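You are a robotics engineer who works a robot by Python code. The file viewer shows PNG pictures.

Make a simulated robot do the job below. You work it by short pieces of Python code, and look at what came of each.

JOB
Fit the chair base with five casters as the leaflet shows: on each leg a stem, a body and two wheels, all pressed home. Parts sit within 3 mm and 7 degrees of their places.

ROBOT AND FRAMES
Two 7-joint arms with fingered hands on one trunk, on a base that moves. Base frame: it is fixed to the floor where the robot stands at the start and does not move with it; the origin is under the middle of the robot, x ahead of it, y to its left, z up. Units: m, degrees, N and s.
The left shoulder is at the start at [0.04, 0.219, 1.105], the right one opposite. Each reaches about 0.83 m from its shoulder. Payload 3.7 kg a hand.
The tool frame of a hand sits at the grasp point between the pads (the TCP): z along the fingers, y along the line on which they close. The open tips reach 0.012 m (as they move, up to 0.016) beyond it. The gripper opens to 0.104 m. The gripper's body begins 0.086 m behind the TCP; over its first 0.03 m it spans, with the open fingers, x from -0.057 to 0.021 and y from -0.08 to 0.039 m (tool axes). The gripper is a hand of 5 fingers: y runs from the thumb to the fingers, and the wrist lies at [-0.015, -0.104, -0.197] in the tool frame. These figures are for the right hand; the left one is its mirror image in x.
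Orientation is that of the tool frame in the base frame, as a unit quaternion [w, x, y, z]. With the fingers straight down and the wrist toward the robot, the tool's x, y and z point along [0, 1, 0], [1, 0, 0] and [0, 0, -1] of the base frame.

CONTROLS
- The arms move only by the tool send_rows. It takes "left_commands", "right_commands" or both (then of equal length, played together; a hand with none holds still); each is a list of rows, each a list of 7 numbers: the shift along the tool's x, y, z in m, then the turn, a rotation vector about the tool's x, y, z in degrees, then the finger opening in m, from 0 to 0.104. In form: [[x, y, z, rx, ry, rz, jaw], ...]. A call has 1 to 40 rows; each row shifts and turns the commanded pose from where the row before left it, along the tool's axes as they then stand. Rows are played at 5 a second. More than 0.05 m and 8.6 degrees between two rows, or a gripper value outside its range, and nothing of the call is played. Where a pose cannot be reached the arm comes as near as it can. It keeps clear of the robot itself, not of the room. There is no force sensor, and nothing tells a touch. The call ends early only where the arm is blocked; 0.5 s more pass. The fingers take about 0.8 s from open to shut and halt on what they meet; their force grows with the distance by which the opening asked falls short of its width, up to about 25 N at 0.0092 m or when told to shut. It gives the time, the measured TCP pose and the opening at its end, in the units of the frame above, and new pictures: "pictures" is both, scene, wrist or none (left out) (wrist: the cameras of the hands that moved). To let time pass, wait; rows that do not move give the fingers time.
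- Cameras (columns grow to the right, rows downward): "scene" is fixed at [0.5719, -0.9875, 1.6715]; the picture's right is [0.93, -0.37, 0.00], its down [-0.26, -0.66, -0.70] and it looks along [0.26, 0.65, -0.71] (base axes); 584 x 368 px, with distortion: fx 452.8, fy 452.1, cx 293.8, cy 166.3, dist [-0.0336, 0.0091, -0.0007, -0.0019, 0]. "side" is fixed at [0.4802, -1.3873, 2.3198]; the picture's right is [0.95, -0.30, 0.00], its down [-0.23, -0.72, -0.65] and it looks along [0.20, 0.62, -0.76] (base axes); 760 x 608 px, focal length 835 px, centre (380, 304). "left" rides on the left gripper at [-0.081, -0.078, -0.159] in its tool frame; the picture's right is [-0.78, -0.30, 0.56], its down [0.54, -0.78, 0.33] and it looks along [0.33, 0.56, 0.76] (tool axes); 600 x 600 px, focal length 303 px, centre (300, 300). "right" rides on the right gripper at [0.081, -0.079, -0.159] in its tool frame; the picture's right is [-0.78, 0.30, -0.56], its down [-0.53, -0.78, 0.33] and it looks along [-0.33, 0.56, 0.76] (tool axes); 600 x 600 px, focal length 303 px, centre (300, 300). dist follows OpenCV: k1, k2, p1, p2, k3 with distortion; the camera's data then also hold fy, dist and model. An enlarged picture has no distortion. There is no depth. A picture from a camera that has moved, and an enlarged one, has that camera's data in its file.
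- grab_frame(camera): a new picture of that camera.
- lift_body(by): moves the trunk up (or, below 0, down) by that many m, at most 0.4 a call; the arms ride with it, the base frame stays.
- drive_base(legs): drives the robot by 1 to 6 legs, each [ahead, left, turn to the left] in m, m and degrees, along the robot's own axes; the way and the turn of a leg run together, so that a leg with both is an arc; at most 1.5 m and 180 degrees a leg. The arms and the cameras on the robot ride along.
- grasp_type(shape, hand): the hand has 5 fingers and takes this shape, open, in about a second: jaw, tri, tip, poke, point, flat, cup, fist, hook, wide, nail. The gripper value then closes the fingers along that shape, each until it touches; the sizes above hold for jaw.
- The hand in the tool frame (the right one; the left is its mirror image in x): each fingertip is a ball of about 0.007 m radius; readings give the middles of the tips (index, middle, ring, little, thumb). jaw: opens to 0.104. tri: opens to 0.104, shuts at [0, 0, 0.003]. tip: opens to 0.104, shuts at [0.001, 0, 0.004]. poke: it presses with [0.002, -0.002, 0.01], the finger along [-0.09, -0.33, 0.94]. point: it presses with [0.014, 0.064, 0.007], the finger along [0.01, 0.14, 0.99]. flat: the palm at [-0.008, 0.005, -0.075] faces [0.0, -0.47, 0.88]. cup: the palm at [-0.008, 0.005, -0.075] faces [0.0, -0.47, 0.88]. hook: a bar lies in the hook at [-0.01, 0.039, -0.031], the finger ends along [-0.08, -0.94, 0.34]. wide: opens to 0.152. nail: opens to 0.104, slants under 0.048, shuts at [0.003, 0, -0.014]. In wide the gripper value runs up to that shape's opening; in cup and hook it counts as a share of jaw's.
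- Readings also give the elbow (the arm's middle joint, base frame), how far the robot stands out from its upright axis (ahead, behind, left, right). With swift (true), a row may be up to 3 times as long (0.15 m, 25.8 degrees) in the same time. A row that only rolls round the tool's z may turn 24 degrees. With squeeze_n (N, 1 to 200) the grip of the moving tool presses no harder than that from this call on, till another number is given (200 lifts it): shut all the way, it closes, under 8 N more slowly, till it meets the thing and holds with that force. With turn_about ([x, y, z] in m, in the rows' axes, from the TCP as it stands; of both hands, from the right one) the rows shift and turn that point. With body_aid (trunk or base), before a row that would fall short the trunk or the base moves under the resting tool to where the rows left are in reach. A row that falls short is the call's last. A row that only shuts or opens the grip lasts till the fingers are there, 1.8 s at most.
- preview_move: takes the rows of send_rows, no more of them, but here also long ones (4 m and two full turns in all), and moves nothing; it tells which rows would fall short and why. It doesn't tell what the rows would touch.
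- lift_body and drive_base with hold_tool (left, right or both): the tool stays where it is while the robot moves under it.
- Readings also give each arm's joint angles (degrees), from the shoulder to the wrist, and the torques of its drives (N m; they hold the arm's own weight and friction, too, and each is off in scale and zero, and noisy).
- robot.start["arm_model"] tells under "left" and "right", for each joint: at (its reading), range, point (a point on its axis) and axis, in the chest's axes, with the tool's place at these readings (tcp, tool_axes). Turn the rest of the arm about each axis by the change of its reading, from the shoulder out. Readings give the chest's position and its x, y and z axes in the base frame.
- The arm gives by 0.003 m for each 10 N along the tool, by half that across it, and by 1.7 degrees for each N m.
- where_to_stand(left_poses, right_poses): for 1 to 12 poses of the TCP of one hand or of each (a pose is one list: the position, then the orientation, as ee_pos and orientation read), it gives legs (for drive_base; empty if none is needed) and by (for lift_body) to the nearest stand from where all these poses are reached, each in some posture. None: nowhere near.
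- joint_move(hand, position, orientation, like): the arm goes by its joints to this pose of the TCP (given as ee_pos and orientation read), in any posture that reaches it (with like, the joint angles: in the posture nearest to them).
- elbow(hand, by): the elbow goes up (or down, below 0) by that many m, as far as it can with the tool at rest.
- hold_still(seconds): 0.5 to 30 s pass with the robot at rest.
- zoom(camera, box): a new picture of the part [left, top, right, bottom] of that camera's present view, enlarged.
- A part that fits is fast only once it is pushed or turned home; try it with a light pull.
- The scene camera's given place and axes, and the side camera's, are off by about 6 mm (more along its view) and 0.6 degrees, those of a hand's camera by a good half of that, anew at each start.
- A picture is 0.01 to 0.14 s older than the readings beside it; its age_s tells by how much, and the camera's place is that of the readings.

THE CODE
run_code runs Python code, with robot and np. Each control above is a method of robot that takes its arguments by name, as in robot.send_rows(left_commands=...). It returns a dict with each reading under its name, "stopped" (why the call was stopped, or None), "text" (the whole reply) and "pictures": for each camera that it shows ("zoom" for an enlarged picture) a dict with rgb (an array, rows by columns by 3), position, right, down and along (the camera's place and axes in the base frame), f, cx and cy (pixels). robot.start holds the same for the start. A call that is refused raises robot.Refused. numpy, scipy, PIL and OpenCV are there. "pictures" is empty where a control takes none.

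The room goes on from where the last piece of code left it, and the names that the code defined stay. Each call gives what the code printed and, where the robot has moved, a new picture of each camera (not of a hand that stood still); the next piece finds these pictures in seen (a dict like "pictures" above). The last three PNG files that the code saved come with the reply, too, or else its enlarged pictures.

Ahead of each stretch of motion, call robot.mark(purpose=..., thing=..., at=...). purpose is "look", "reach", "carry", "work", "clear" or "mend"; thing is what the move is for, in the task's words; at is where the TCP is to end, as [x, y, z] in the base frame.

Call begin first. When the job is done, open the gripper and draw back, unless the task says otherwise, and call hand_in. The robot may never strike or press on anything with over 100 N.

Request:
begin()

```text
The code runs in /workdir/runs/start0.
time_s: 0.0
left_ee_pos: [0.5877, 0.1657, 1.0288]
left_orientation: [-0.001, 0.706, 0.708, -0.001]
left_finger_gap: 0.1036
left_shape: jaw
left_fingertips: [[-0.0059, 0.0584, 0.0029], [0.0107, 0.0591, 0.0036], [0.0282, 0.0595, 0.0009], [0.0431, 0.0569, -0.0185], [0.0003, -0.059, 0.0022]]
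left_joint angles: [70.4, 21.3, -33.2, 90.5, 35.7, -107.6, 32.7]
left_joint torques: [15.06, 0.38, 4.39, 2.63, -0.28, 0.63, 0.01]
left_elbow: [0.3286, 0.3249, 1.0213]
right_ee_pos: [0.4561, -0.1847, 1.0413]
right_orientation: [0.0, 0.707, 0.707, -0.001]
right_finger_gap: 0.1037
right_shape: jaw
right_fingertips: [[0.0058, 0.0581, 0.0031], [-0.0115, 0.0586, 0.0041], [-0.0274, 0.0585, -0.0004], [-0.0431, 0.0567, -0.0188], [-0.0002, -0.0592, 0.0019]]
right_joint angles: [81.8, 45.8, -51.1, 120.6, -114.9, 106.9, -119.6]
right_joint torques: [16.96, -0.45, 6.88, -0.71, -0.61, -0.55, -0.22]
right_elbow: [0.2716, -0.4361, 1.0815]
trunk travel left (down, up): [-0.342, 0.129]
robot x, y, heading: [-0.0004, -0.0027, -0.1]
stands out: [0.663, 0.377, 0.399, 0.511]
chest position: [0.0024, -0.0001, 1.1045]
chest axes: [[1.0, 0.0, -0.0024], [0.0, 1.0, 0.0004], [0.0024, -0.0004, 1.0]]
at 0 s; pictures: scene, right, left, side
```

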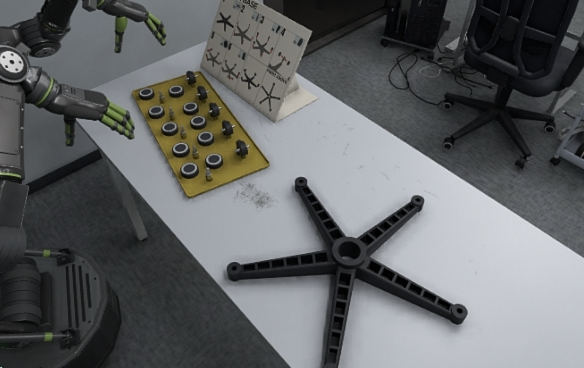

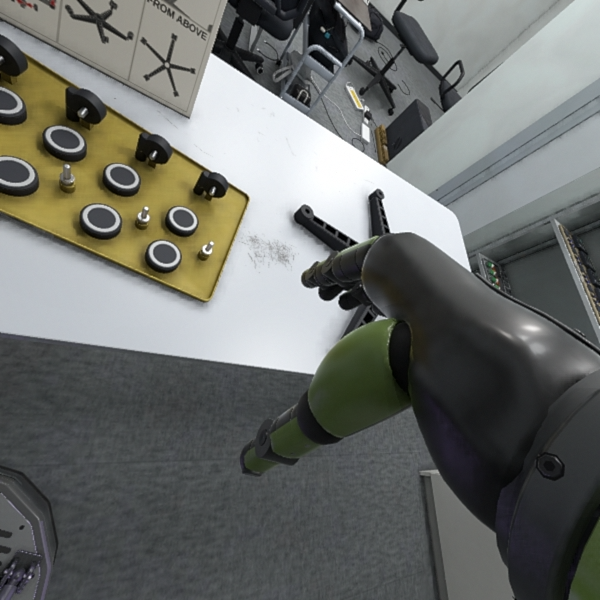

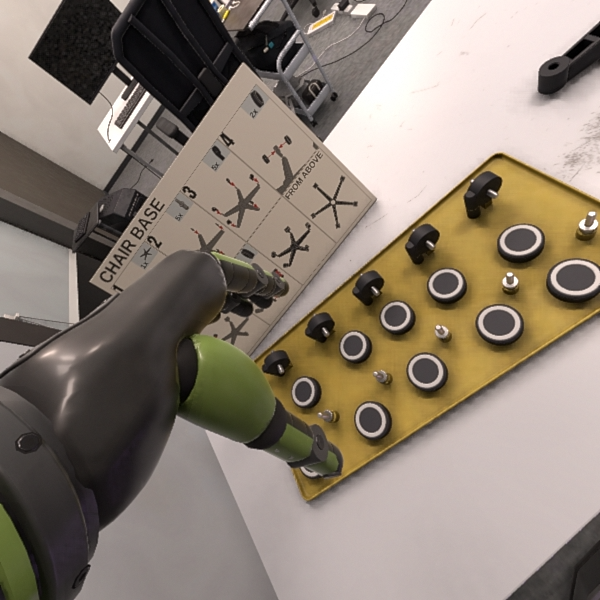

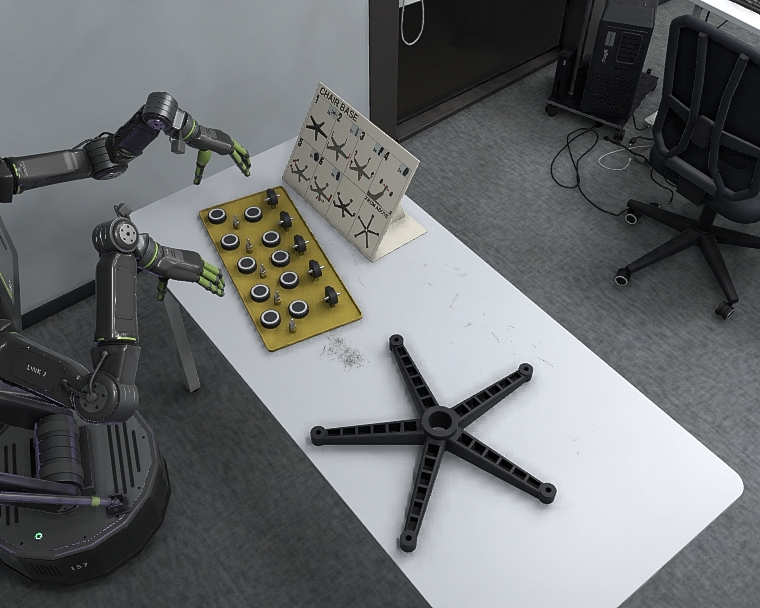

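```python
import numpy as np, cv2, json
from PIL import Image
def save(p,name): Image.fromarray(p['rgb']).save(name)
print(robot.start.keys())
for k,v in robot.start['pictures'].items():
    print(k,{a:b for a,b in v.items() if a!='rgb'})
z=robot.zoom(camera='left',box=[130,40,410,320]); save(z['pictures']['zoom'],'a.png')
z=robot.zoom(camera='side',box=[270,75,430,265]); save(z['pictures']['zoom'],'b.png')
z=robot.zoom(camera='side',box=[190,175,370,355]); save(z['pictures']['zoom'],'c.png')
print(z['text'])
print(robot.start['arm_model'])
```

```text
dict_keys(['stopped', 'text', 'time_s', 'left_ee_pos', 'left_orientation', 'left_finger_gap', 'left_shape', 'left_fingertips', 'left_joint angles', 'left_joint torques', 'left_elbow', 'right_ee_pos', 'right_orientation', 'right_finger_gap', 'right_shape', 'right_fingertips', 'right_joint angles', 'right_joint torques', 'right_elbow', 'trunk travel left (down, up)', 'robot x, y, heading', 'stands out', 'chest position', 'chest axes', 'pictures', 'arm_model'])
scene {'position': array([ 0.5719, -0.9875,  1.6715]), 'right': array([ 0.9294, -0.3691,  0.    ]), 'down': array([-0.2632, -0.6626, -0.7013]), 'along': array([ 0.2589,  0.6517, -0.7129]), 'f': 452.8, 'cx': 293.8, 'cy': 166.3, 'fy': 452.1, 'dist': array([-0.0336,  0.0091, -0.0007, -0.0019,  0.    ]), 'model': 'radial', 'age_s': 0.094}
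right {'position': array([ 0.3773, -0.1049,  1.1991]), 'right': array([ 0.2961, -0.7764,  0.5563]), 'down': array([-0.7788, -0.5335, -0.33  ]), 'along': array([ 0.553 , -0.3355, -0.7626]), 'f': 302.7, 'cx': 300.0, 'cy': 300.0, 'age_s': 0.115}
left {'position': array([0.5083, 0.0843, 1.1874]), 'right': array([-0.2967, -0.7763, -0.5562]), 'down': array([-0.7787,  0.5338, -0.3297]), 'along': array([ 0.5529,  0.3353, -0.7628]), 'f': 302.7, 'cx': 300.0, 'cy': 300.0, 'age_s': 0.091}
side {'position': array([ 0.4802, -1.3873,  2.3198]), 'right': array([ 0.9524, -0.3048,  0.    ]), 'down': array([-0.2311, -0.722 , -0.6522]), 'along': array([ 0.1988,  0.6211, -0.7581]), 'f': 835.2, 'cx': 380.0, 'cy': 304.0, 'age_s': 0.086}
3.38 times; it has an f, cx and cy of its own
{'left': {'at': [70.44, 21.34, -33.25, 90.54, 35.66, -107.55, 32.68], 'range': [[-66.0, 170.0], [-23.0, 147.0], [-147.0, 147.0], [2.0, 144.0], [-164.0, 164.0], [-115.0, 115.0], [-172.0, 172.0]], 'point': [[0.0374, 0.1511, 0.0006], [0.0374, 0.2196, 0.0006], [0.121, 0.2542, -0.0289], [0.3253, 0.3248, -0.0833], [0.3859, 0.2838, -0.0214], [0.4771, 0.1815, 0.1231], [0.5103, 0.1815, 0.0792]], 'axis': [[0.0, -1.0, 0.0004], [0.3326, 0.0004, 0.9431], [-0.8784, -0.3637, 0.3099], [0.1046, -0.7792, -0.618], [-0.458, 0.5138, -0.7254], [-0.4297, -0.8423, -0.3254], [-0.6039, 0.0002, 0.7971]], 'slides': [False, False, False, False, False, False, False], 'tcp': [0.5821, 0.1664, -0.0739], 'tool_axes': [[-0.0009, 1.0, -0.0009], [1.0, 0.0009, 0.0026], [0.0026, -0.0009, -1.0]]}, 'right': {'at': [81.77, 45.81, -51.07, 120.62, -114.94, 106.95, -119.59], 'range': [[-66.0, 170.0], [-23.0, 147.0], [-147.0, 147.0], [2.0, 144.0], [-164.0, 164.0], [-115.0, 115.0], [-172.0, 172.0]], 'point': [[0.0374, -0.1502, 0.0007], [0.0374, -0.2187, 0.0008],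 [0.1031, -0.2869, -0.0085], [0.2691, -0.4353, -0.0194], [0.3062, -0.3641, 0.0329], [0.346, -0.1985, 0.136], [0.3793, -0.1985, 0.0922]], 'axis': [[0.0, -1.0, 0.0004], [-0.1407, -0.0004, -0.99], [0.6902, -0.717, -0.0978], [-0.3365, -0.4376, 0.8338], [0.1999, 0.8321, 0.5174], [-0.6925, 0.4935, -0.5261], [0.6048, -0.0004, -0.7964]], 'slides': [False, False, False, False, False, False, False], 'tcp': [0.4512, -0.1836, -0.0609], 'tool_axes': [[0.0, 1.0, -0.0005], [1.0, 0.0, 0.0037], [0.0037, -0.0005, -1.0]]}}
at 0 s; pictures: a.png, b.png, c.png
```

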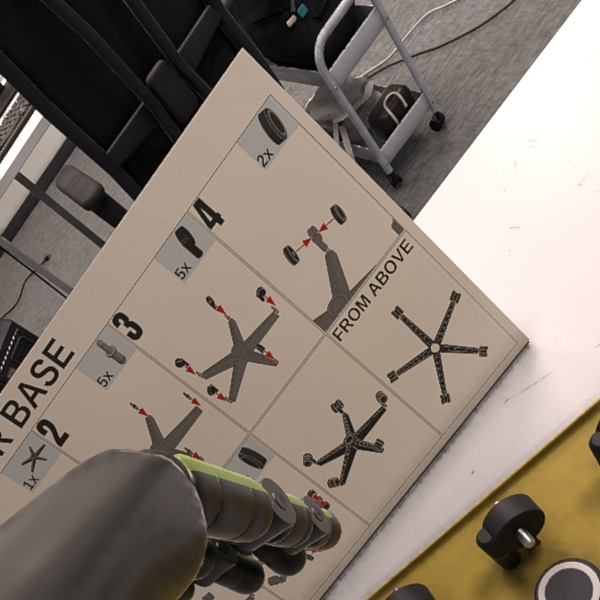

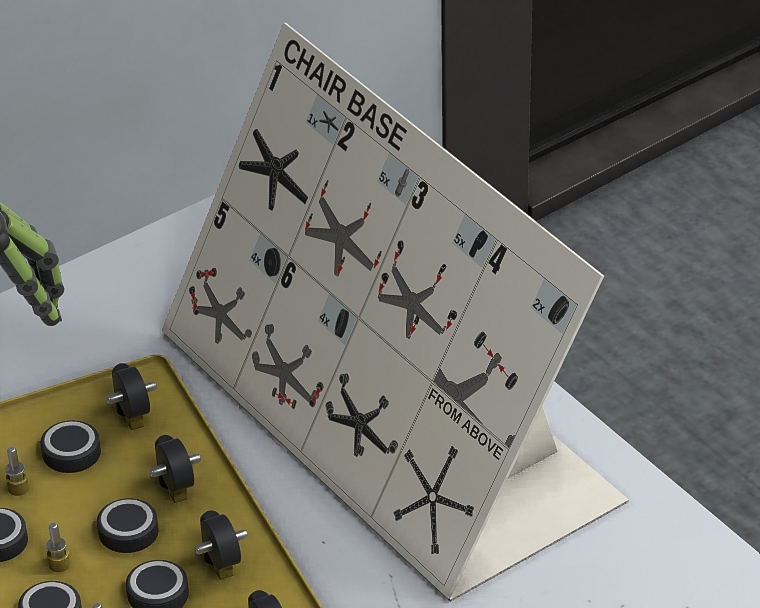

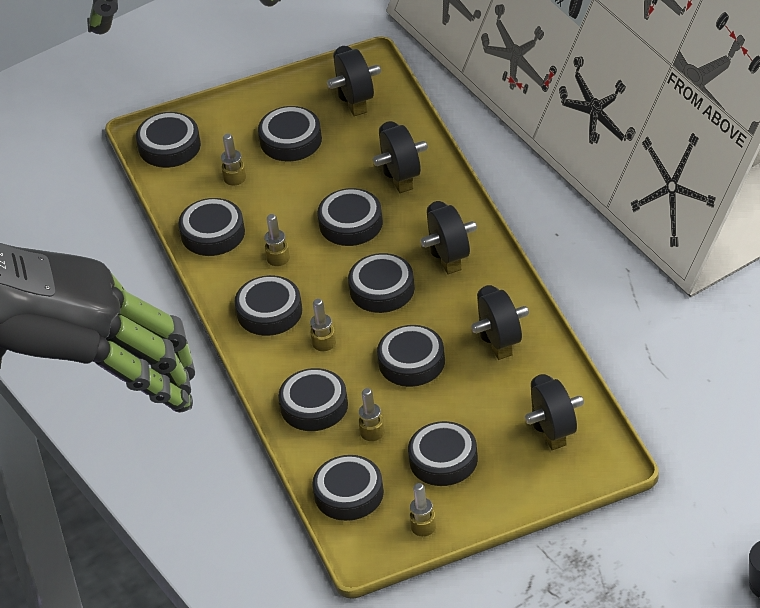

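```python
z=robot.zoom(camera='side',box=[300,95,380,175]); save(z['pictures']['zoom'],'a.png')
z=robot.zoom(camera='side',box=[345,140,425,220]); save(z['pictures']['zoom'],'b.png')
z=robot.zoom(camera='side',box=[285,140,365,220]); save(z['pictures']['zoom'],'c.png')
```

```text
at 0 s; pictures: a.png, b.png, c.png
```

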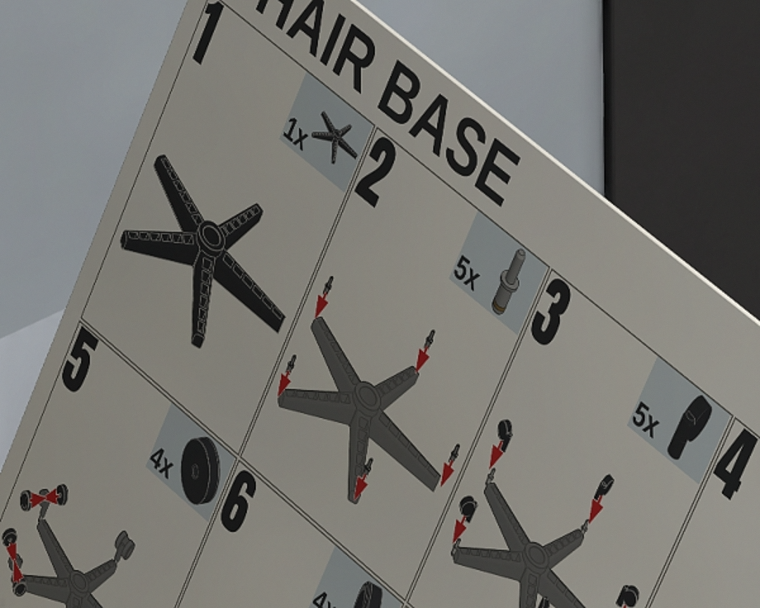

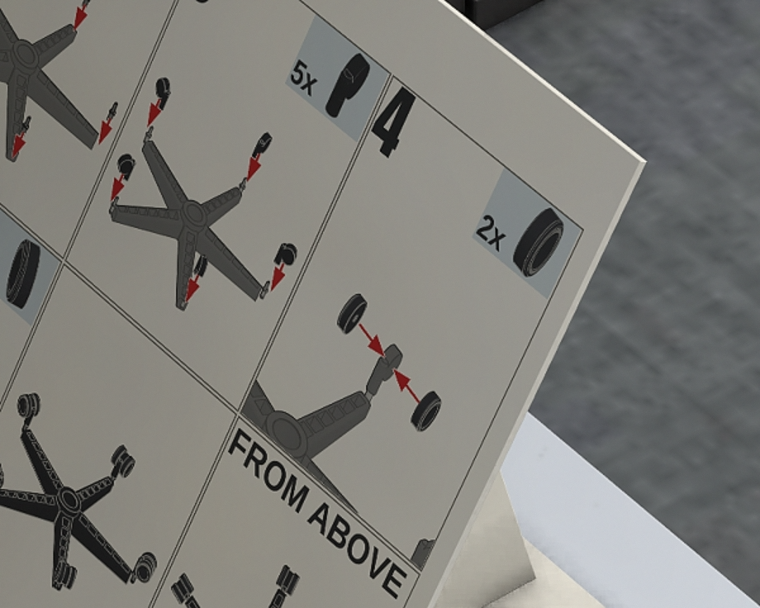

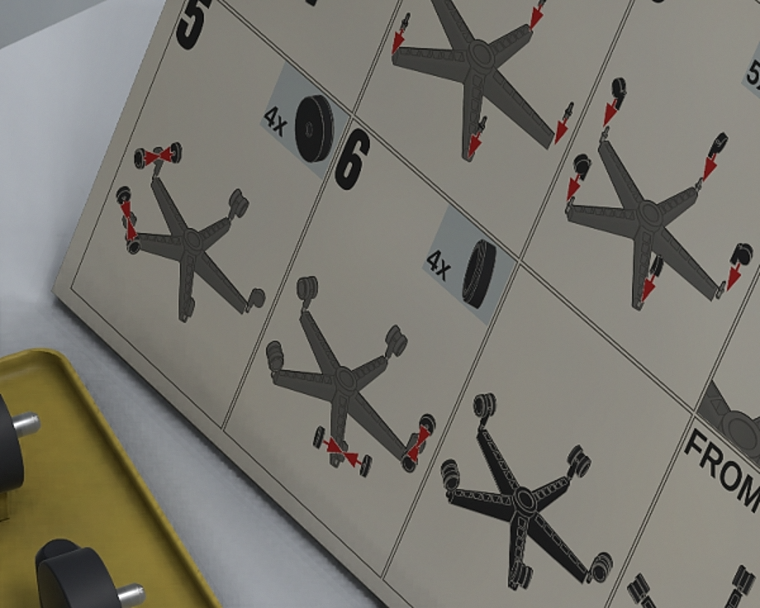

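```python
z=robot.zoom(camera='left',box=[230,70,330,170]); save(z['pictures']['zoom'],'a.png')
z=robot.zoom(camera='left',box=[270,150,380,260]); save(z['pictures']['zoom'],'b.png')
z=robot.zoom(camera='left',box=[170,130,280,240]); save(z['pictures']['zoom'],'c.png')
```

```text
at 0 s; pictures: a.png, b.png, c.png
```

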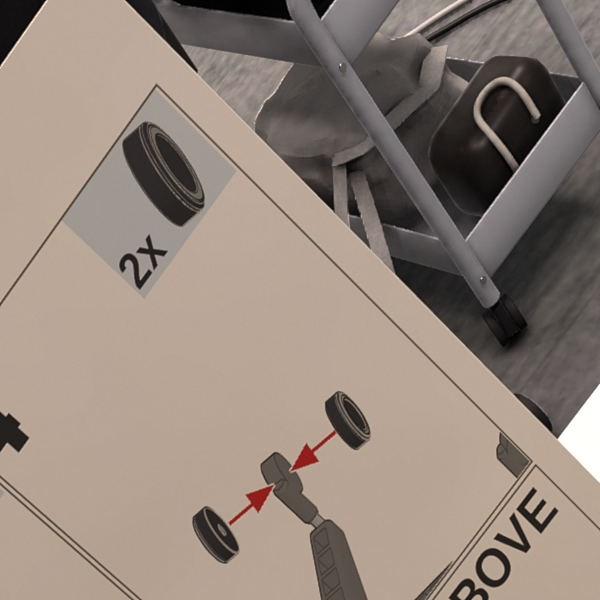

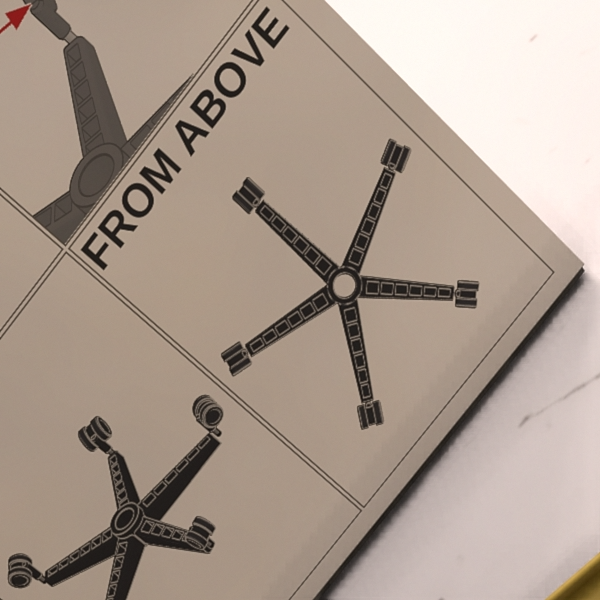

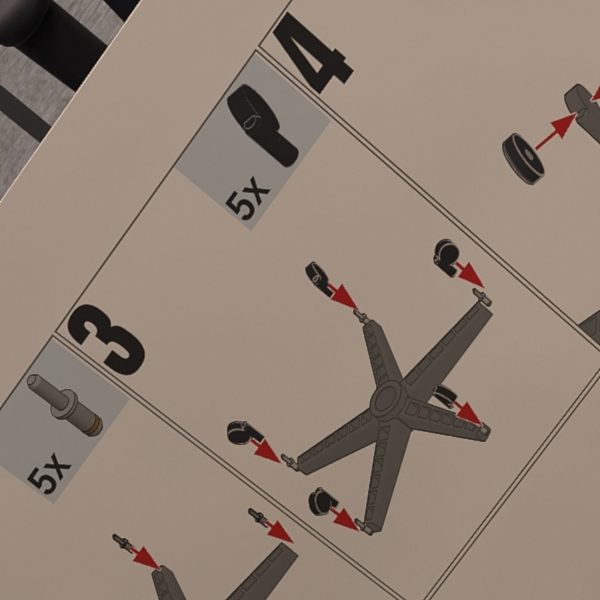

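```python
z=robot.zoom(camera='left',box=[400,160,510,270]); save(z['pictures']['zoom'],'a.png')
z=robot.zoom(camera='left',box=[490,200,600,310]); save(z['pictures']['zoom'],'b.png')
z=robot.zoom(camera='right',box=[40,80,180,220]); save(z['pictures']['zoom'],'c.png')
```

```text
at 0 s; pictures: a.png, b.png, c.png
```

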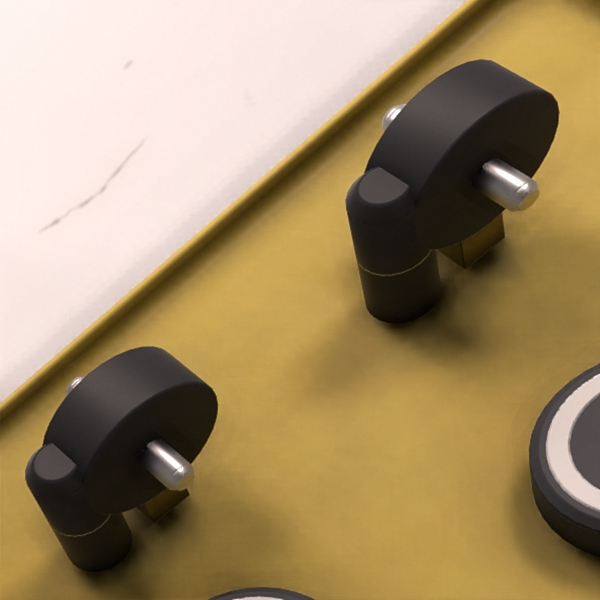

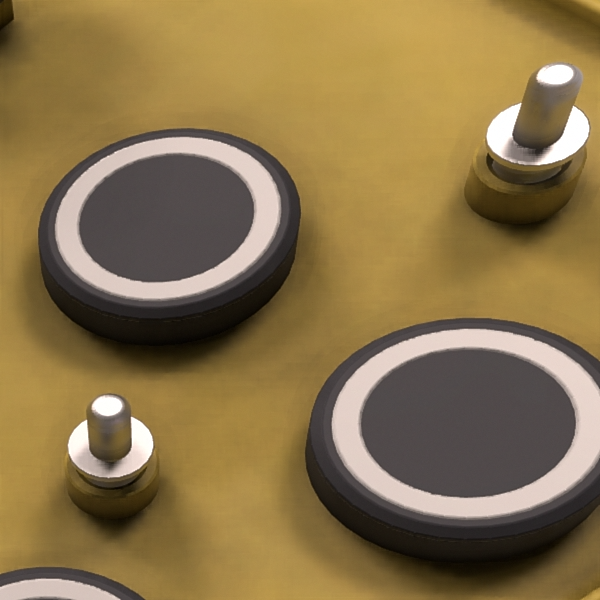

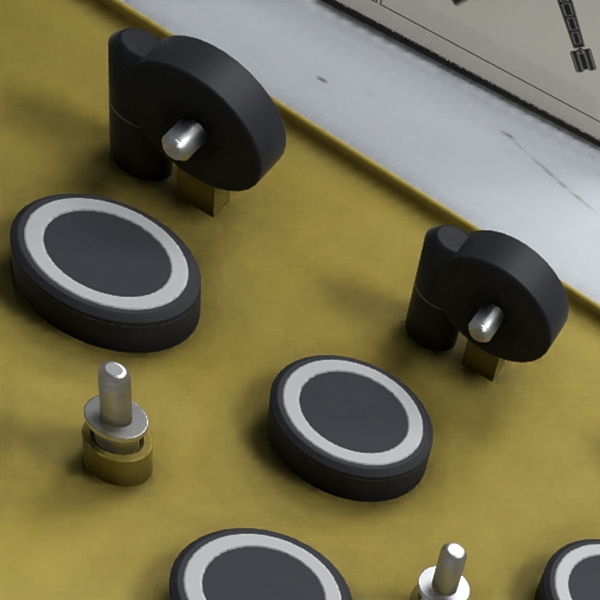

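```python
z=robot.zoom(camera='side',box=[295,320,575,570]); save(z['pictures']['zoom'],'a.png')
z=robot.zoom(camera='scene',box=[215,165,375,295]); save(z['pictures']['zoom'],'b.png')
z=robot.zoom(camera='left',box=[500,10,600,110]); save(z['pictures']['zoom'],'c.png')
```

```text
at 0 s; pictures: a.png, b.png, c.png
```

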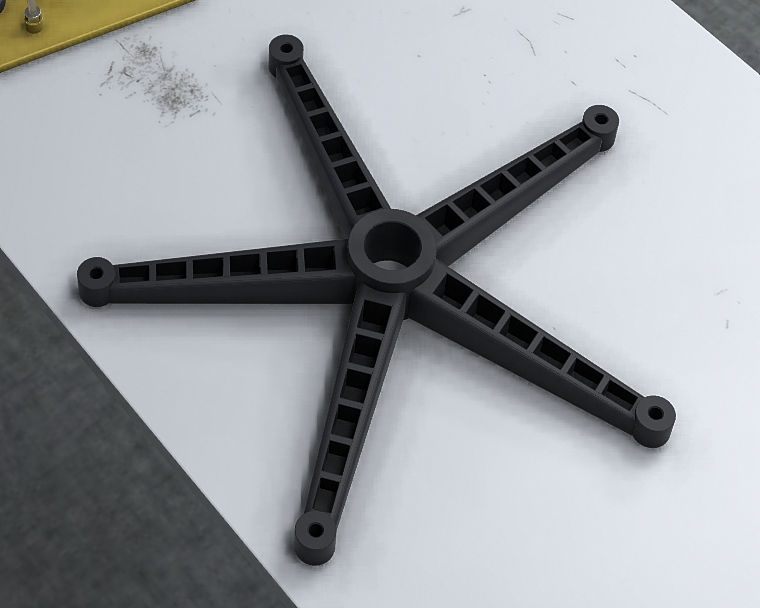

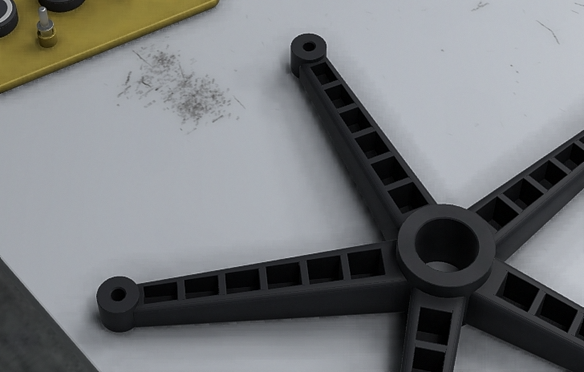

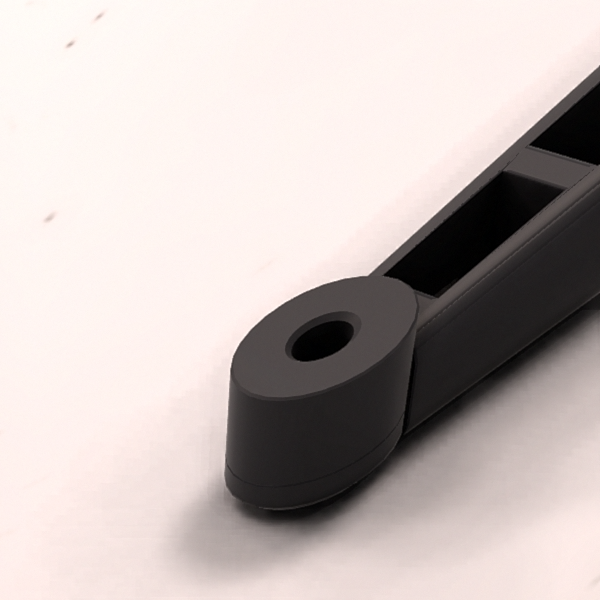

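```python
from scipy.spatial.transform import Rotation as Rot
from scipy.optimize import least_squares
np.set_printoptions(precision=4,suppress=True,linewidth=160)
def camR(p): return np.array([p['right'],p['down'],p['along']]).T
def ray(p,uv):
    u,v=uv
    if 'dist' in p and p['dist'] is not None and np.any(p['dist']):
        K=np.array([[p['f'],0,p['cx']],[0,p.get('fy',p['f']),p['cy']],[0,0,1]])
        x,y=cv2.undistortPoints(np.array([[[u,v]]],float),K,np.array(p['dist'],float))[0,0]
    else:
        x,y=(u-p['cx'])/p['f'],(v-p['cy'])/p.get('fy',p['f'])
    d=camR(p)@np.array([x,y,1.]); return np.array(p['position'],float),d/np.linalg.norm(d)
def tri(rs):
    A=np.zeros((3,3));b=np.zeros(3)
    for o,d in rs:
        M=np.eye(3)-np.outer(d,d);A+=M;b+=M@o
    X=np.linalg.solve(A,b)
    return X,[round(1000*np.linalg.norm(np.cross(X-o,d)),1) for o,d in rs]
def onz(p,uv,z):
    o,d=ray(p,uv); return o+d*(z-o[2])/d[2]
S=robot.start['pictures']
print({a:b for a,b in z['pictures']['zoom'].items() if a!='rgb'})
for n,obs in {'w_r_near':dict(side=(270,317),scene=(189,169),right=(163,255),left=(575,278)),
  'w_r_far':dict(side=(298,307),scene=(214,159),right=(182,218),left=(521,240)),
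  'holeA':dict(side=(395.5,339.5),scene=(301,181),right=(302,212),left=(553.7,66.3)),
  'holeB':dict(side=(526,368.7),scene=(417,199.5),right=(377,193)),
  }.items():
    print(n,tri([ray(S[c],uv) for c,uv in obs.items()]))
for uv in [(395.5,339.5),(526,368.7),(548,490),(408,538),(318,432),(441,420)]:
    print(onz(S['side'],uv,0.78))
z=robot.zoom(camera='scene',box=[215,165,375,295]);print({a:b for a,b in z['pictures']['zoom'].items() if a!='rgb'})
```

```text
{'position': array([0.5083, 0.0843, 1.1874]), 'right': array([-0.2967, -0.7763, -0.5562]), 'down': array([-0.7787,  0.5338, -0.3297]), 'along': array([ 0.5529,  0.3353, -0.7628]), 'f': 1815.9, 'cx': -1200.0, 'cy': 1740.0, 'age_s': 0.091}
w_r_near (array([ 0.6243, -0.059 ,  0.7563]), [np.float64(4.5), np.float64(5.2), np.float64(2.6), np.float64(2.5)])
w_r_far (array([ 0.6984, -0.0485,  0.7583]), [np.float64(6.4), np.float64(5.9), np.float64(1.1), np.float64(1.7)])
holeA (array([ 0.8928, -0.2268,  0.7676]), [np.float64(5.7), np.float64(6.0), np.float64(4.5), np.float64(4.1)])
holeB (array([ 1.1503, -0.3998,  0.7681]), [np.float64(5.0), np.float64(5.2), np.float64(0.6)])
[ 0.8851 -0.2415  0.78  ]
[ 1.1417 -0.4126  0.78  ]
[ 1.0579 -0.7072  0.78  ]
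[ 0.7519 -0.7186  0.78  ]
[ 0.6465 -0.4307  0.78  ]
[ 0.9089 -0.4827  0.78  ]
{'position': array([ 0.5719, -0.9875,  1.6715]), 'right': array([ 0.9294, -0.3691,  0.    ]), 'down': array([-0.2632, -0.6626, -0.7013]), 'along': array([ 0.2589,  0.6517, -0.7129]), 'f': 1287.6, 'cx': 288.1, 'cy': 3.8, 'age_s': 0.094}
at 0 s; pictures: 017_zoom.png
```

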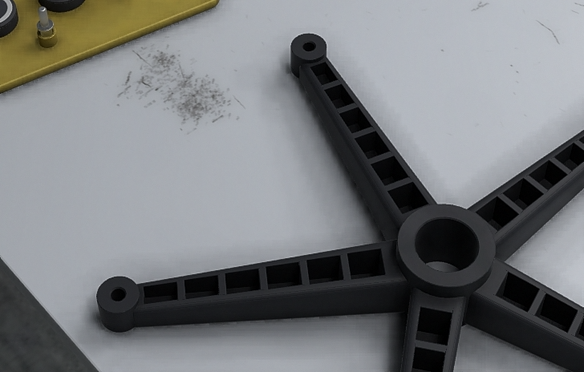

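```python
z=robot.zoom(camera='side',box=[0,230,330,608]); save(z['pictures']['zoom'],'a.png'); Za=z['pictures']['zoom']
z=robot.zoom(camera='scene',box=[0,100,260,368]); save(z['pictures']['zoom'],'b.png'); Zb=z['pictures']['zoom']
z=robot.zoom(camera='right',box=[0,300,300,600]); save(z['pictures']['zoom'],'c.png'); Zc=z['pictures']['zoom']
q=[0,0.7071,0.7071,0]
H={'A':(0.893,-0.227),'B':(1.15,-0.40),'C':(1.07,-0.70),'D':(0.76,-0.71),'E':(0.65,-0.42)}
for k,h in H.items():
    r=robot.where_to_stand(right_poses=[[h[0],h[1],0.80]+q]); print(k,r['text'])
r=robot.where_to_stand(right_poses=[[h[0],h[1],0.80]+q for h in H.values()]); print(r['text'])
for uv in [(135,212),(430,605),(742,490),(300,140),(620,605),(430,215)]:
    print(uv,onz(S['side'],uv,0.735))
print(onz(S['side'],(192,390),0))
```

```text
A legs: [[0.3, 0.0, 0.0]]
by: 0.0
B legs: [[0.525, -0.15, 0.0]]
by: 0.0
C legs: [[0.525, -0.3, 0.0]]
by: 0.0
D legs: [[0.3, -0.15, 0.0]]
by: 0.0
E legs: [[0.075, -0.075, 0.0]]
by: 0.0
legs: [[0.6, -0.225, 0.0]]
by: 0.1
(135, 212) [0.3529 0.4372 0.735 ]
(430, 605) [ 0.7555 -0.8405  0.735 ]
(742, 490) [ 1.4629 -0.8115  0.735 ]
(300, 140) [0.8649 0.6051 0.735 ]
(620, 605) [ 1.1012 -0.9512  0.735 ]
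(430, 215) [1.1256 0.1772 0.735 ]
[0.3695 0.3425 0.    ]
at 0 s; pictures: scene, side, a.png, b.png, c.png
```

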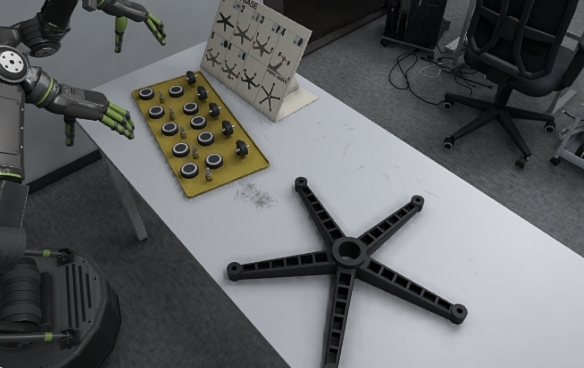

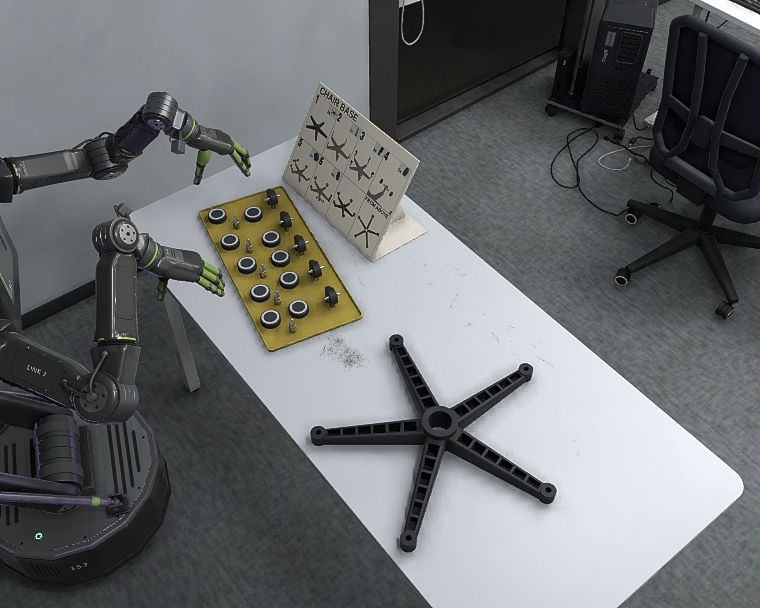

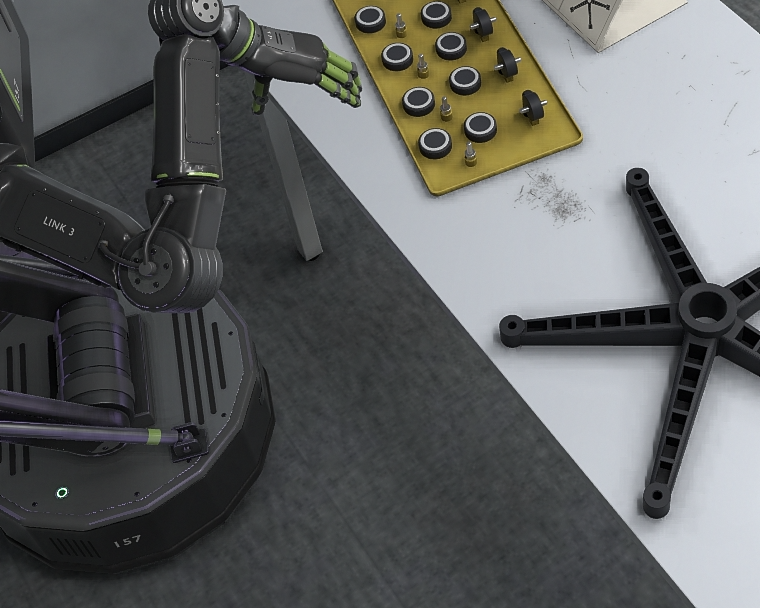

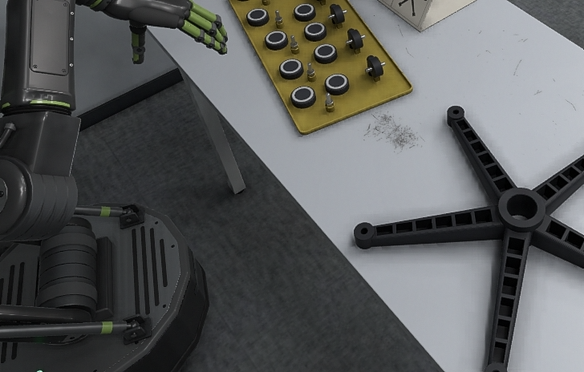

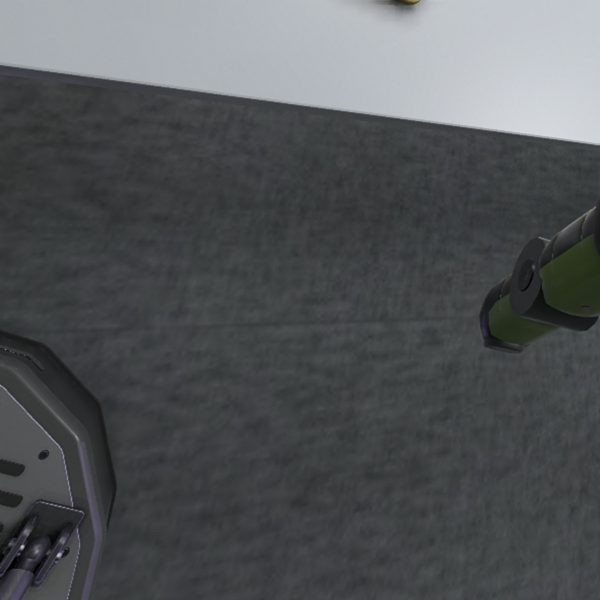

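```python
def zoom(cam,box):
    return robot.zoom(camera=cam,box=[float(b) for b in box])['pictures']['zoom']
def proj0(p,X):
    X=np.atleast_2d(X); c=(X-p['position'])@camR(p)
    return np.c_[p['f']*c[:,0]/c[:,2]+p['cx'],p.get('fy',p['f'])*c[:,1]/c[:,2]+p['cy']]
# leaflet corners by triangulation
c1,_=tri([ray(S['side'],(420.5,160.5)),ray(S['left'],(244,62.5))])
c2,_=tri([ray(S['side'],(372.5,261)),ray(S['left'],(376.5,200))])
c3,_=tri([ray(S['side'],(320.5,82)),ray(S['left'],(90,284))])
print(c1,c2,c3)
ex=(c1-c3);Wd=np.linalg.norm(ex);ex/=Wd; ey=(c2-c1);Hh=np.linalg.norm(ey);ey/=Hh
def rect(p,x0,x1,y0,y1,s):
    xs=np.arange(x0,x1,s);ys=np.arange(y0,y1,s)
    G=c3+xs[None,:,None]*ex+ys[:,None,None]*ey
    uv=proj0(p,G.reshape(-1,3)).reshape(len(ys),len(xs),2).astype(np.float32)
    return cv2.remap(p['rgb'],uv[...,0],uv[...,1],cv2.INTER_CUBIC)
p=zoom('left',[285,150,385,250]); Image.fromarray(rect(p,Wd*0.74,Wd,Hh*0.55,Hh,0.00013)).save('a.png')
p=zoom('left',[240,195,340,295]); Image.fromarray(rect(p,Wd*0.49,Wd*0.76,Hh*0.55,Hh,0.00013)).save('b.png')
p=zoom('left',[235,105,335,205]); Image.fromarray(rect(p,Wd*0.74,Wd,Hh*0.15,Hh*0.6,0.00013)).save('c.png')
```

```text
[1.0635 0.1093 1.0012] [0.9248 0.062  0.734 ] [0.9138 0.5069 1.0009]
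at 0 s; pictures: a.png, b.png, c.png
```

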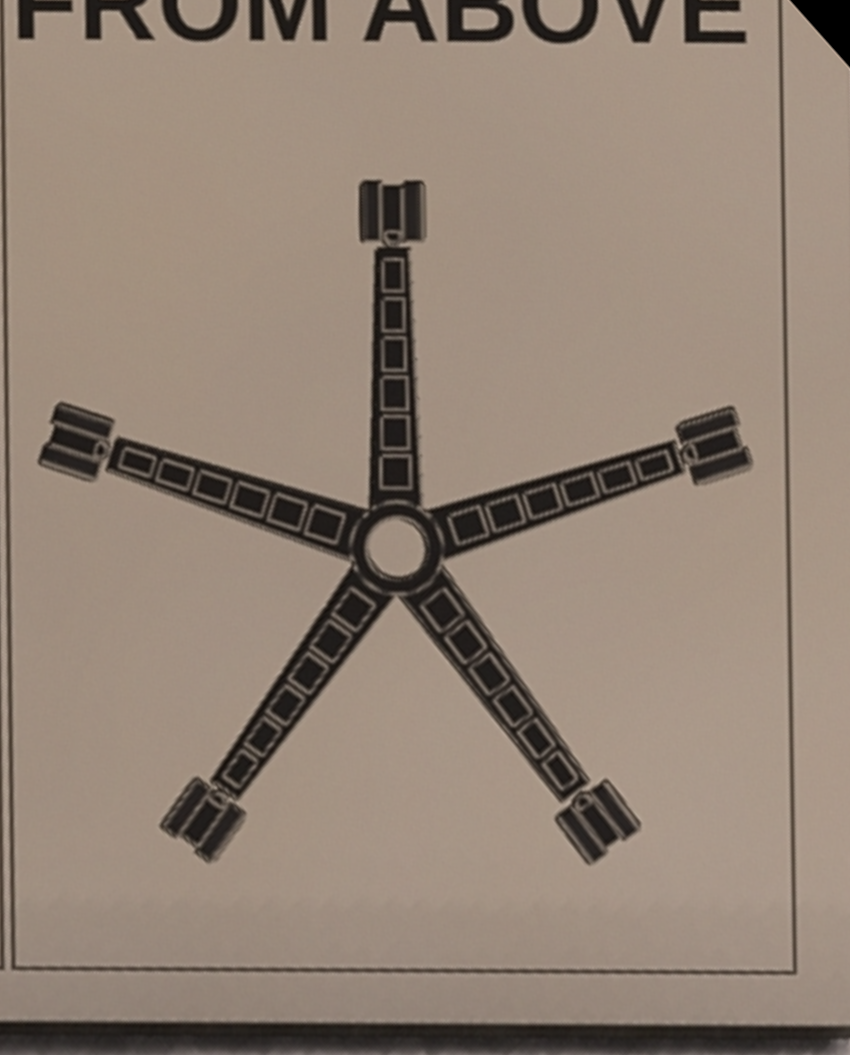

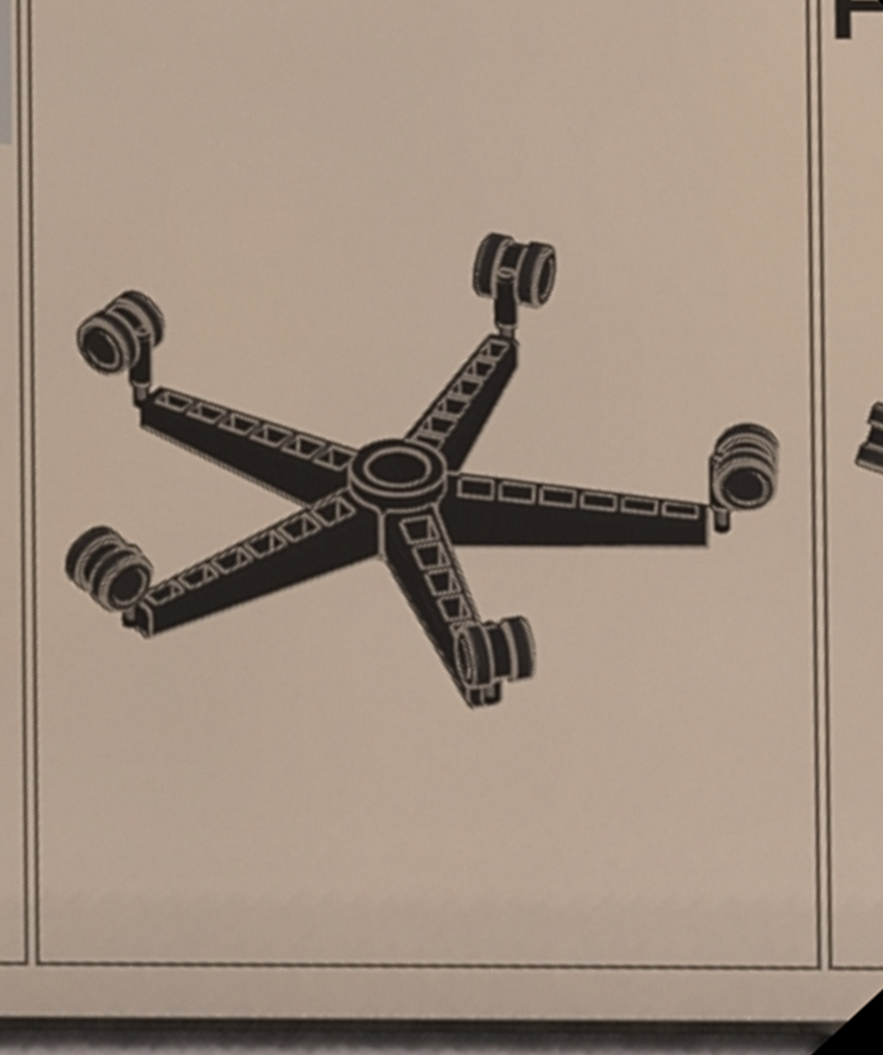

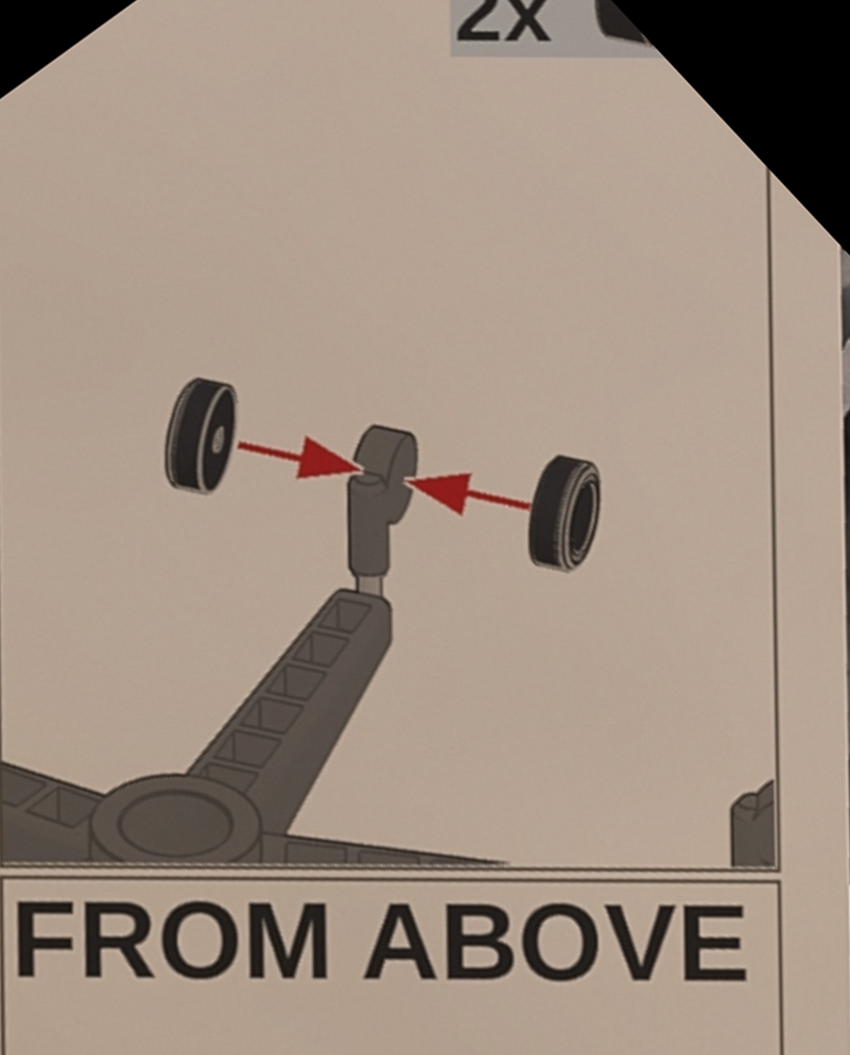

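```python
from scipy.ndimage import map_coordinates, gaussian_filter, gaussian_filter1d
CAL={c:np.zeros(6) for c in ['scene','side','left','right']}   # rotvec(rad), shift(m) in camera axes
SIZE={'scene':(584,368),'side':(760,608),'left':(600,600),'right':(600,600)}
def cpose(p,cal=None):
    c=CAL[p['cam']] if cal is None else cal
    R=camR(p); U,_,Vt=np.linalg.svd(R); R=U@Vt
    return np.array(p['position'])+R@c[3:], R@Rot.from_rotvec(c[:3]).as_matrix()
def proj(p,X):
    o,R=cpose(p); c=(np.atleast_2d(X)-o)@R
    return np.c_[p['f']*c[:,0]/c[:,2]+p['cx'],p.get('fy',p['f'])*c[:,1]/c[:,2]+p['cy']]
def cray(p,uv):
    o,R=cpose(p); d=R@np.array([(uv[0]-p['cx'])/p['f'],(uv[1]-p['cy'])/p.get('fy',p['f']),1.]); return o,d/np.linalg.norm(d)
def conz(p,uv,z):
    o,d=cray(p,uv); return o+d*(z-o[2])/d[2]
def grab(cam):
    p=robot.grab_frame(camera=cam)['pictures'][cam]; p['cam']=cam; return p
def zoom(cam,box):
    p=robot.zoom(camera=cam,box=[float(b) for b in box])['pictures']['zoom']; p['cam']=cam; return p
def zat(full,X,half=0.03,minw=None):
    cam=full['cam']; W,Hh=SIZE[cam]; X=np.array(X,float)
    uv=proj(full,X)[0]; o,R=cpose(full); d=(X-o)@R[:,2]
    if d<=0.02 or not(0<uv[0]<W and 0<uv[1]<Hh): return None
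    h=full['f']*half/d*np.linalg.norm(X-o)/d
    hw=max(h*W/min(W,Hh),W/12); hh=hw*Hh/W; hw=min(hw,W/2); hh=min(hh,Hh/2)
    x0=np.clip(uv[0]-hw,0,W-2*hw); y0=np.clip(uv[1]-hh,0,Hh-2*hh)
    return zoom(cam,[round(x0),round(y0),round(x0+2*hw),round(y0+2*hh)])
PIXOFF=0.5  # pixel centres at +0.5
def gray(p,s=1.0):
    k='g%.1f'%s
    if k not in p: p[k]=gaussian_filter(p['rgb'].astype(float).mean(2),s)
    return p[k]
def samp(p,X,s=1.0):
    uv=proj(p,X.reshape(-1,3))-PIXOFF
    return map_coordinates(gray(p,s),[uv[:,1],uv[:,0]],order=1,cval=np.nan).reshape(X.shape[:-1])
def basis(n):
    n=np.array(n,float);n/=np.linalg.norm(n); a=np.cross(n,[0,0,1.]) if abs(n[2])<0.9 else np.array([1.,0,0])-n*n[0]
    a/=np.linalg.norm(a); return a,np.cross(n,a),n
def fitcirc(p,C,r,pol,n=(0,0,1),wins=(0.003,0.0015,0.001),fixr=False,ang=None,s=1.0,ming=0):
    a,b,n=basis(n); C=np.array(C,float)
    th=np.linspace(0,2*np.pi,120,endpoint=False) if ang is None else np.radians(np.linspace(ang[0],ang[1],90))
    D=np.cos(th)[:,None]*a+np.sin(th)[:,None]*b
    for w in wins:
        t=np.linspace(-w,w,61); I=samp(p,C+D[:,None,:]*(r+t)[None,:,None],s)
        g=np.gradient(gaussian_filter1d(I,1.5,axis=1),axis=1)*pol if pol else np.abs(np.gradient(gaussian_filter1d(I,1.5,axis=1),axis=1))
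        g=np.nan_to_num(g,nan=-9); j=g.argmax(1); gm=g.max(1); ok=(j>1)&(j<59)&(gm>max(0.3*np.percentile(gm,70),ming))
        if ok.sum()<12: return None
        rr=r+t[j]; P=np.c_[rr*np.cos(th),rr*np.sin(th)][ok]
        f=lambda x:(np.hypot(*(P-x[:2]).T)-(r if fixr else x[2]))*1000
        o=least_squares(f,[0,0,r],loss='cauchy',f_scale=0.15,x_scale=1e-3)
        pts=C+P[:,:1]*a+P[:,1:]*b
        C=C+o.x[0]*a+o.x[1]*b; r=r if fixr else o.x[2]
    res=f(o.x); inl=np.abs(res)<0.3
    return dict(C=C,r=r,n=int(inl.sum()),rms=float(np.sqrt(np.mean(res[inl]**2))) if inl.any() else 9,pts=pts[inl],uv=proj(p,C)[0])
def circ(C,r,n=(0,0,1),N=60):
    a,b,n=basis(n); th=np.linspace(0,2*np.pi,N); return np.array(C)+r*(np.cos(th)[:,None]*a+np.sin(th)[:,None]*b)
def draw(p,curves=(),pts=(),gain=1.0,gamma=1.0):
    im=np.ascontiguousarray((255*np.clip(gain*(p['rgb']/255.)**gamma,0,1)).astype(np.uint8))
    cols=[(255,0,0),(0,255,0),(0,160,255),(255,0,255),(255,255,0)]
    for i,c in enumerate(curves):
        uv=proj(p,c)-PIXOFF; cv2.polylines(im,[np.clip(uv*16,-1e6,1e6).round().astype(np.int32)],False,cols[i%5],1,cv2.LINE_AA,4)
    for X in pts:
        u=(proj(p,X)[0]-PIXOFF).round().astype(int); cv2.drawMarker(im,(int(u[0]),int(u[1])),(255,0,0),cv2.MARKER_CROSS,9,1)
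    return im
def sheet(ims,name,w=300,cols=5):
    ims=[cv2.resize(i,(w,int(w*i.shape[0]/i.shape[1])),interpolation=cv2.INTER_AREA) for i in ims]; h=max(i.shape[0] for i in ims)
    cols=min(cols,len(ims)); rows=-(-len(ims)//cols); out=np.zeros((rows*h,cols*w,3),np.uint8)
    for k,i in enumerate(ims): out[k//cols*h:k//cols*h+i.shape[0],k%cols*w:k%cols*w+w]=i
    Image.fromarray(out).save(name)
for c in S: S[c]['cam']=c
# rough wheel pixels
WP={'side':{'n0':(270,317),'f0':(298,307),'n1':(259.5,291.5),'f1':(288.5,278),'n2':(246,263),'f2':(279.5,256.5),'n3':(229.5,240),'f3':(270.5,237),'n4':(216.5,214),'f4':(252.5,212.5)},
 'right':{'n0':(163,254),'f0':(182,218),'n1':(101,219),'f1':(122,177),'f2':(65,140)},
 'left':{'f0':(521,240),'n1':(499.5,322),'f1':(447,284),'n2':(427,371),'f2':(397,316),'n3':(372.5,419),'f3':(354.5,346),'f4':(305,391)},
 'scene':{'n0':(189,169),'f0':(214,159),'n1':(181,148),'f1':(205,136.5),'n2':(170,127.5),'f2':(198,121),'n3':(156,110.5),'f3':(190.5,107),'n4':(146.5,92.5),'f4':(176,90)}}
ims=[];WOBS=[]
for c in WP:
    for k,uv in WP[c].items():
        X=onz(S[c],uv,0.757); p=zat(S[c],X,0.032)
        f1=fitcirc(p,X,0.0205,-1,wins=(0.005,0.002,0.001)); f2=fitcirc(p,f1['C'],0.016,1,wins=(0.003,0.001,0.001))
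        WOBS.append((c,k,p,f1,f2)); ims.append(draw(p,[circ(f1['C'],f1['r']),circ(f2['C'],f2['r'])]))
        print(c,k,f1['C'],round(f1['r'],5),f1['n'],round(f1['rms'],2),(f2['C']-f1['C'])*1000,round(f2['r'],5),f2['n'])
sheet(ims,'a.png',220,7)
```

```text
side n0 [ 0.6228 -0.0648  0.757 ] 0.02135 119 0.1 [0.0379 0.049  0.    ] 0.01661 119
side f0 [ 0.6961 -0.0543  0.757 ] 0.02132 119 0.09 [0.017 0.009 0.   ] 0.01659 117
side n1 [0.6171 0.0262 0.757 ] 0.02136 120 0.1 [0.0273 0.0354 0.    ] 0.0166 115
side f1 [0.6969 0.0471 0.757 ] 0.02133 120 0.1 [0.0343 0.0078 0.    ] 0.01658 118
side n2 [0.6053 0.1309 0.757 ] 0.02135 117 0.1 [ 0.0205 -0.0143  0.    ] 0.01658 118
side f2 [0.6931 0.1279 0.757 ] 0.02132 118 0.11 [-0.0019  0.0187  0.    ] 0.01654 120
side n3 [0.5802 0.2279 0.757 ] 0.02136 117 0.1 [0.0265 0.0117 0.    ] 0.01657 114
side f3 [0.6861 0.2055 0.757 ] 0.02133 119 0.11 [0.0557 0.0428 0.    ] 0.01656 120
side n4 [0.566  0.3366 0.757 ] 0.02134 117 0.11 [0.0677 0.0538 0.    ] 0.01657 115
side f4 [0.6611 0.3136 0.757 ] 0.02135 117 0.1 [0.008  0.0639 0.    ] 0.01656 117
right n0 [ 0.6258 -0.0624  0.757 ] 0.02163 118 0.1 [0.1356 0.0201 0.    ] 0.01705 120
right f0 [ 0.7004 -0.0517  0.757 ] 0.02156 120 0.1 [0.0291 0.0185 0.    ] 0.01702 120
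right n1 [0.6202 0.0302 0.757 ] 0.02165 120 0.1 [0.1472 0.0485 0.    ] 0.01702 117
right f1 [0.7012 0.0515 0.757 ] 0.02161 119 0.1 [0.0617 0.0149 0.    ] 0.01695 119
right f2 [0.6974 0.1337 0.757 ] 0.02165 115 0.1 [-0.0101 -0.008   0.    ] 0.01687 115
left f0 [ 0.7005 -0.0467  0.757 ] 0.02141 119 0.11 [-0.0122 -0.0514  0.    ] 0.01694 114
left n1 [0.6203 0.0342 0.757 ] 0.02153 120 0.09 [ 0.117  -0.0212  0.    ] 0.01692 120
left f1 [0.701  0.0559 0.757 ] 0.0215 120 0.12 [0.0995 0.0037 0.    ] 0.01696 120
left n2 [0.6079 0.1402 0.757 ] 0.02159 120 0.09 [ 0.1071 -0.0072  0.    ] 0.01691 120
left f2 [0.6969 0.1378 0.757 ] 0.02158 120 0.1 [-0.0052 -0.0544  0.    ] 0.0169 120
left n3 [0.5822 0.2385 0.757 ] 0.02166 120 0.07 [0.1006 0.0098 0.    ] 0.0169 120
left f3 [0.6898 0.2166 0.757 ] 0.02163 120 0.09 [ 0.0604 -0.0279  0.    ] 0.01691 120
left f4 [0.664  0.3265 0.757 ] 0.02171 120 0.09 [ 0.051  -0.0118  0.    ] 0.0169 120
scene n0 [ 0.6266 -0.0498  0.757 ] 0.02171 114 0.13 [0.0416 0.0234 0.    ] 0.01689 116
scene f0 [ 0.7008 -0.0389  0.757 ] 0.02171 113 0.14 [0.0472 0.0553 0.    ] 0.01689 118
scene n1 [0.621  0.0434 0.757 ] 0.02173 114 0.13 [0.0773 0.0312 0.    ] 0.01688 117
scene f1 [0.7018 0.0648 0.757 ] 0.02174 111 0.14 [0.04   0.0849 0.    ] 0.01689 116
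scene n2 [0.6091 0.1506 0.757 ] 0.0218 108 0.14 [0.0298 0.0589 0.    ] 0.01691 112
scene f2 [0.6983 0.1481 0.757 ] 0.02176 105 0.14 [-0.0154  0.0483  0.    ] 0.01687 112
scene n3 [0.5838 0.2503 0.757 ] 0.02178 102 0.13 [-0.0231  0.0949  0.    ] 0.01689 108
scene f3 [0.6915 0.2278 0.757 ] 0.02178 107 0.15 [0.0141 0.055  0.    ] 0.01691 115
scene n4 [0.5693 0.3622 0.757 ] 0.02183 88 0.14 [0.0891 0.0939 0.    ] 0.0169 100
scene f4 [0.6662 0.339  0.757 ] 0.0218 102 0.14 [0.0323 0.1243 0.    ] 0.01688 97
at 0 s; pictures: a.png
```

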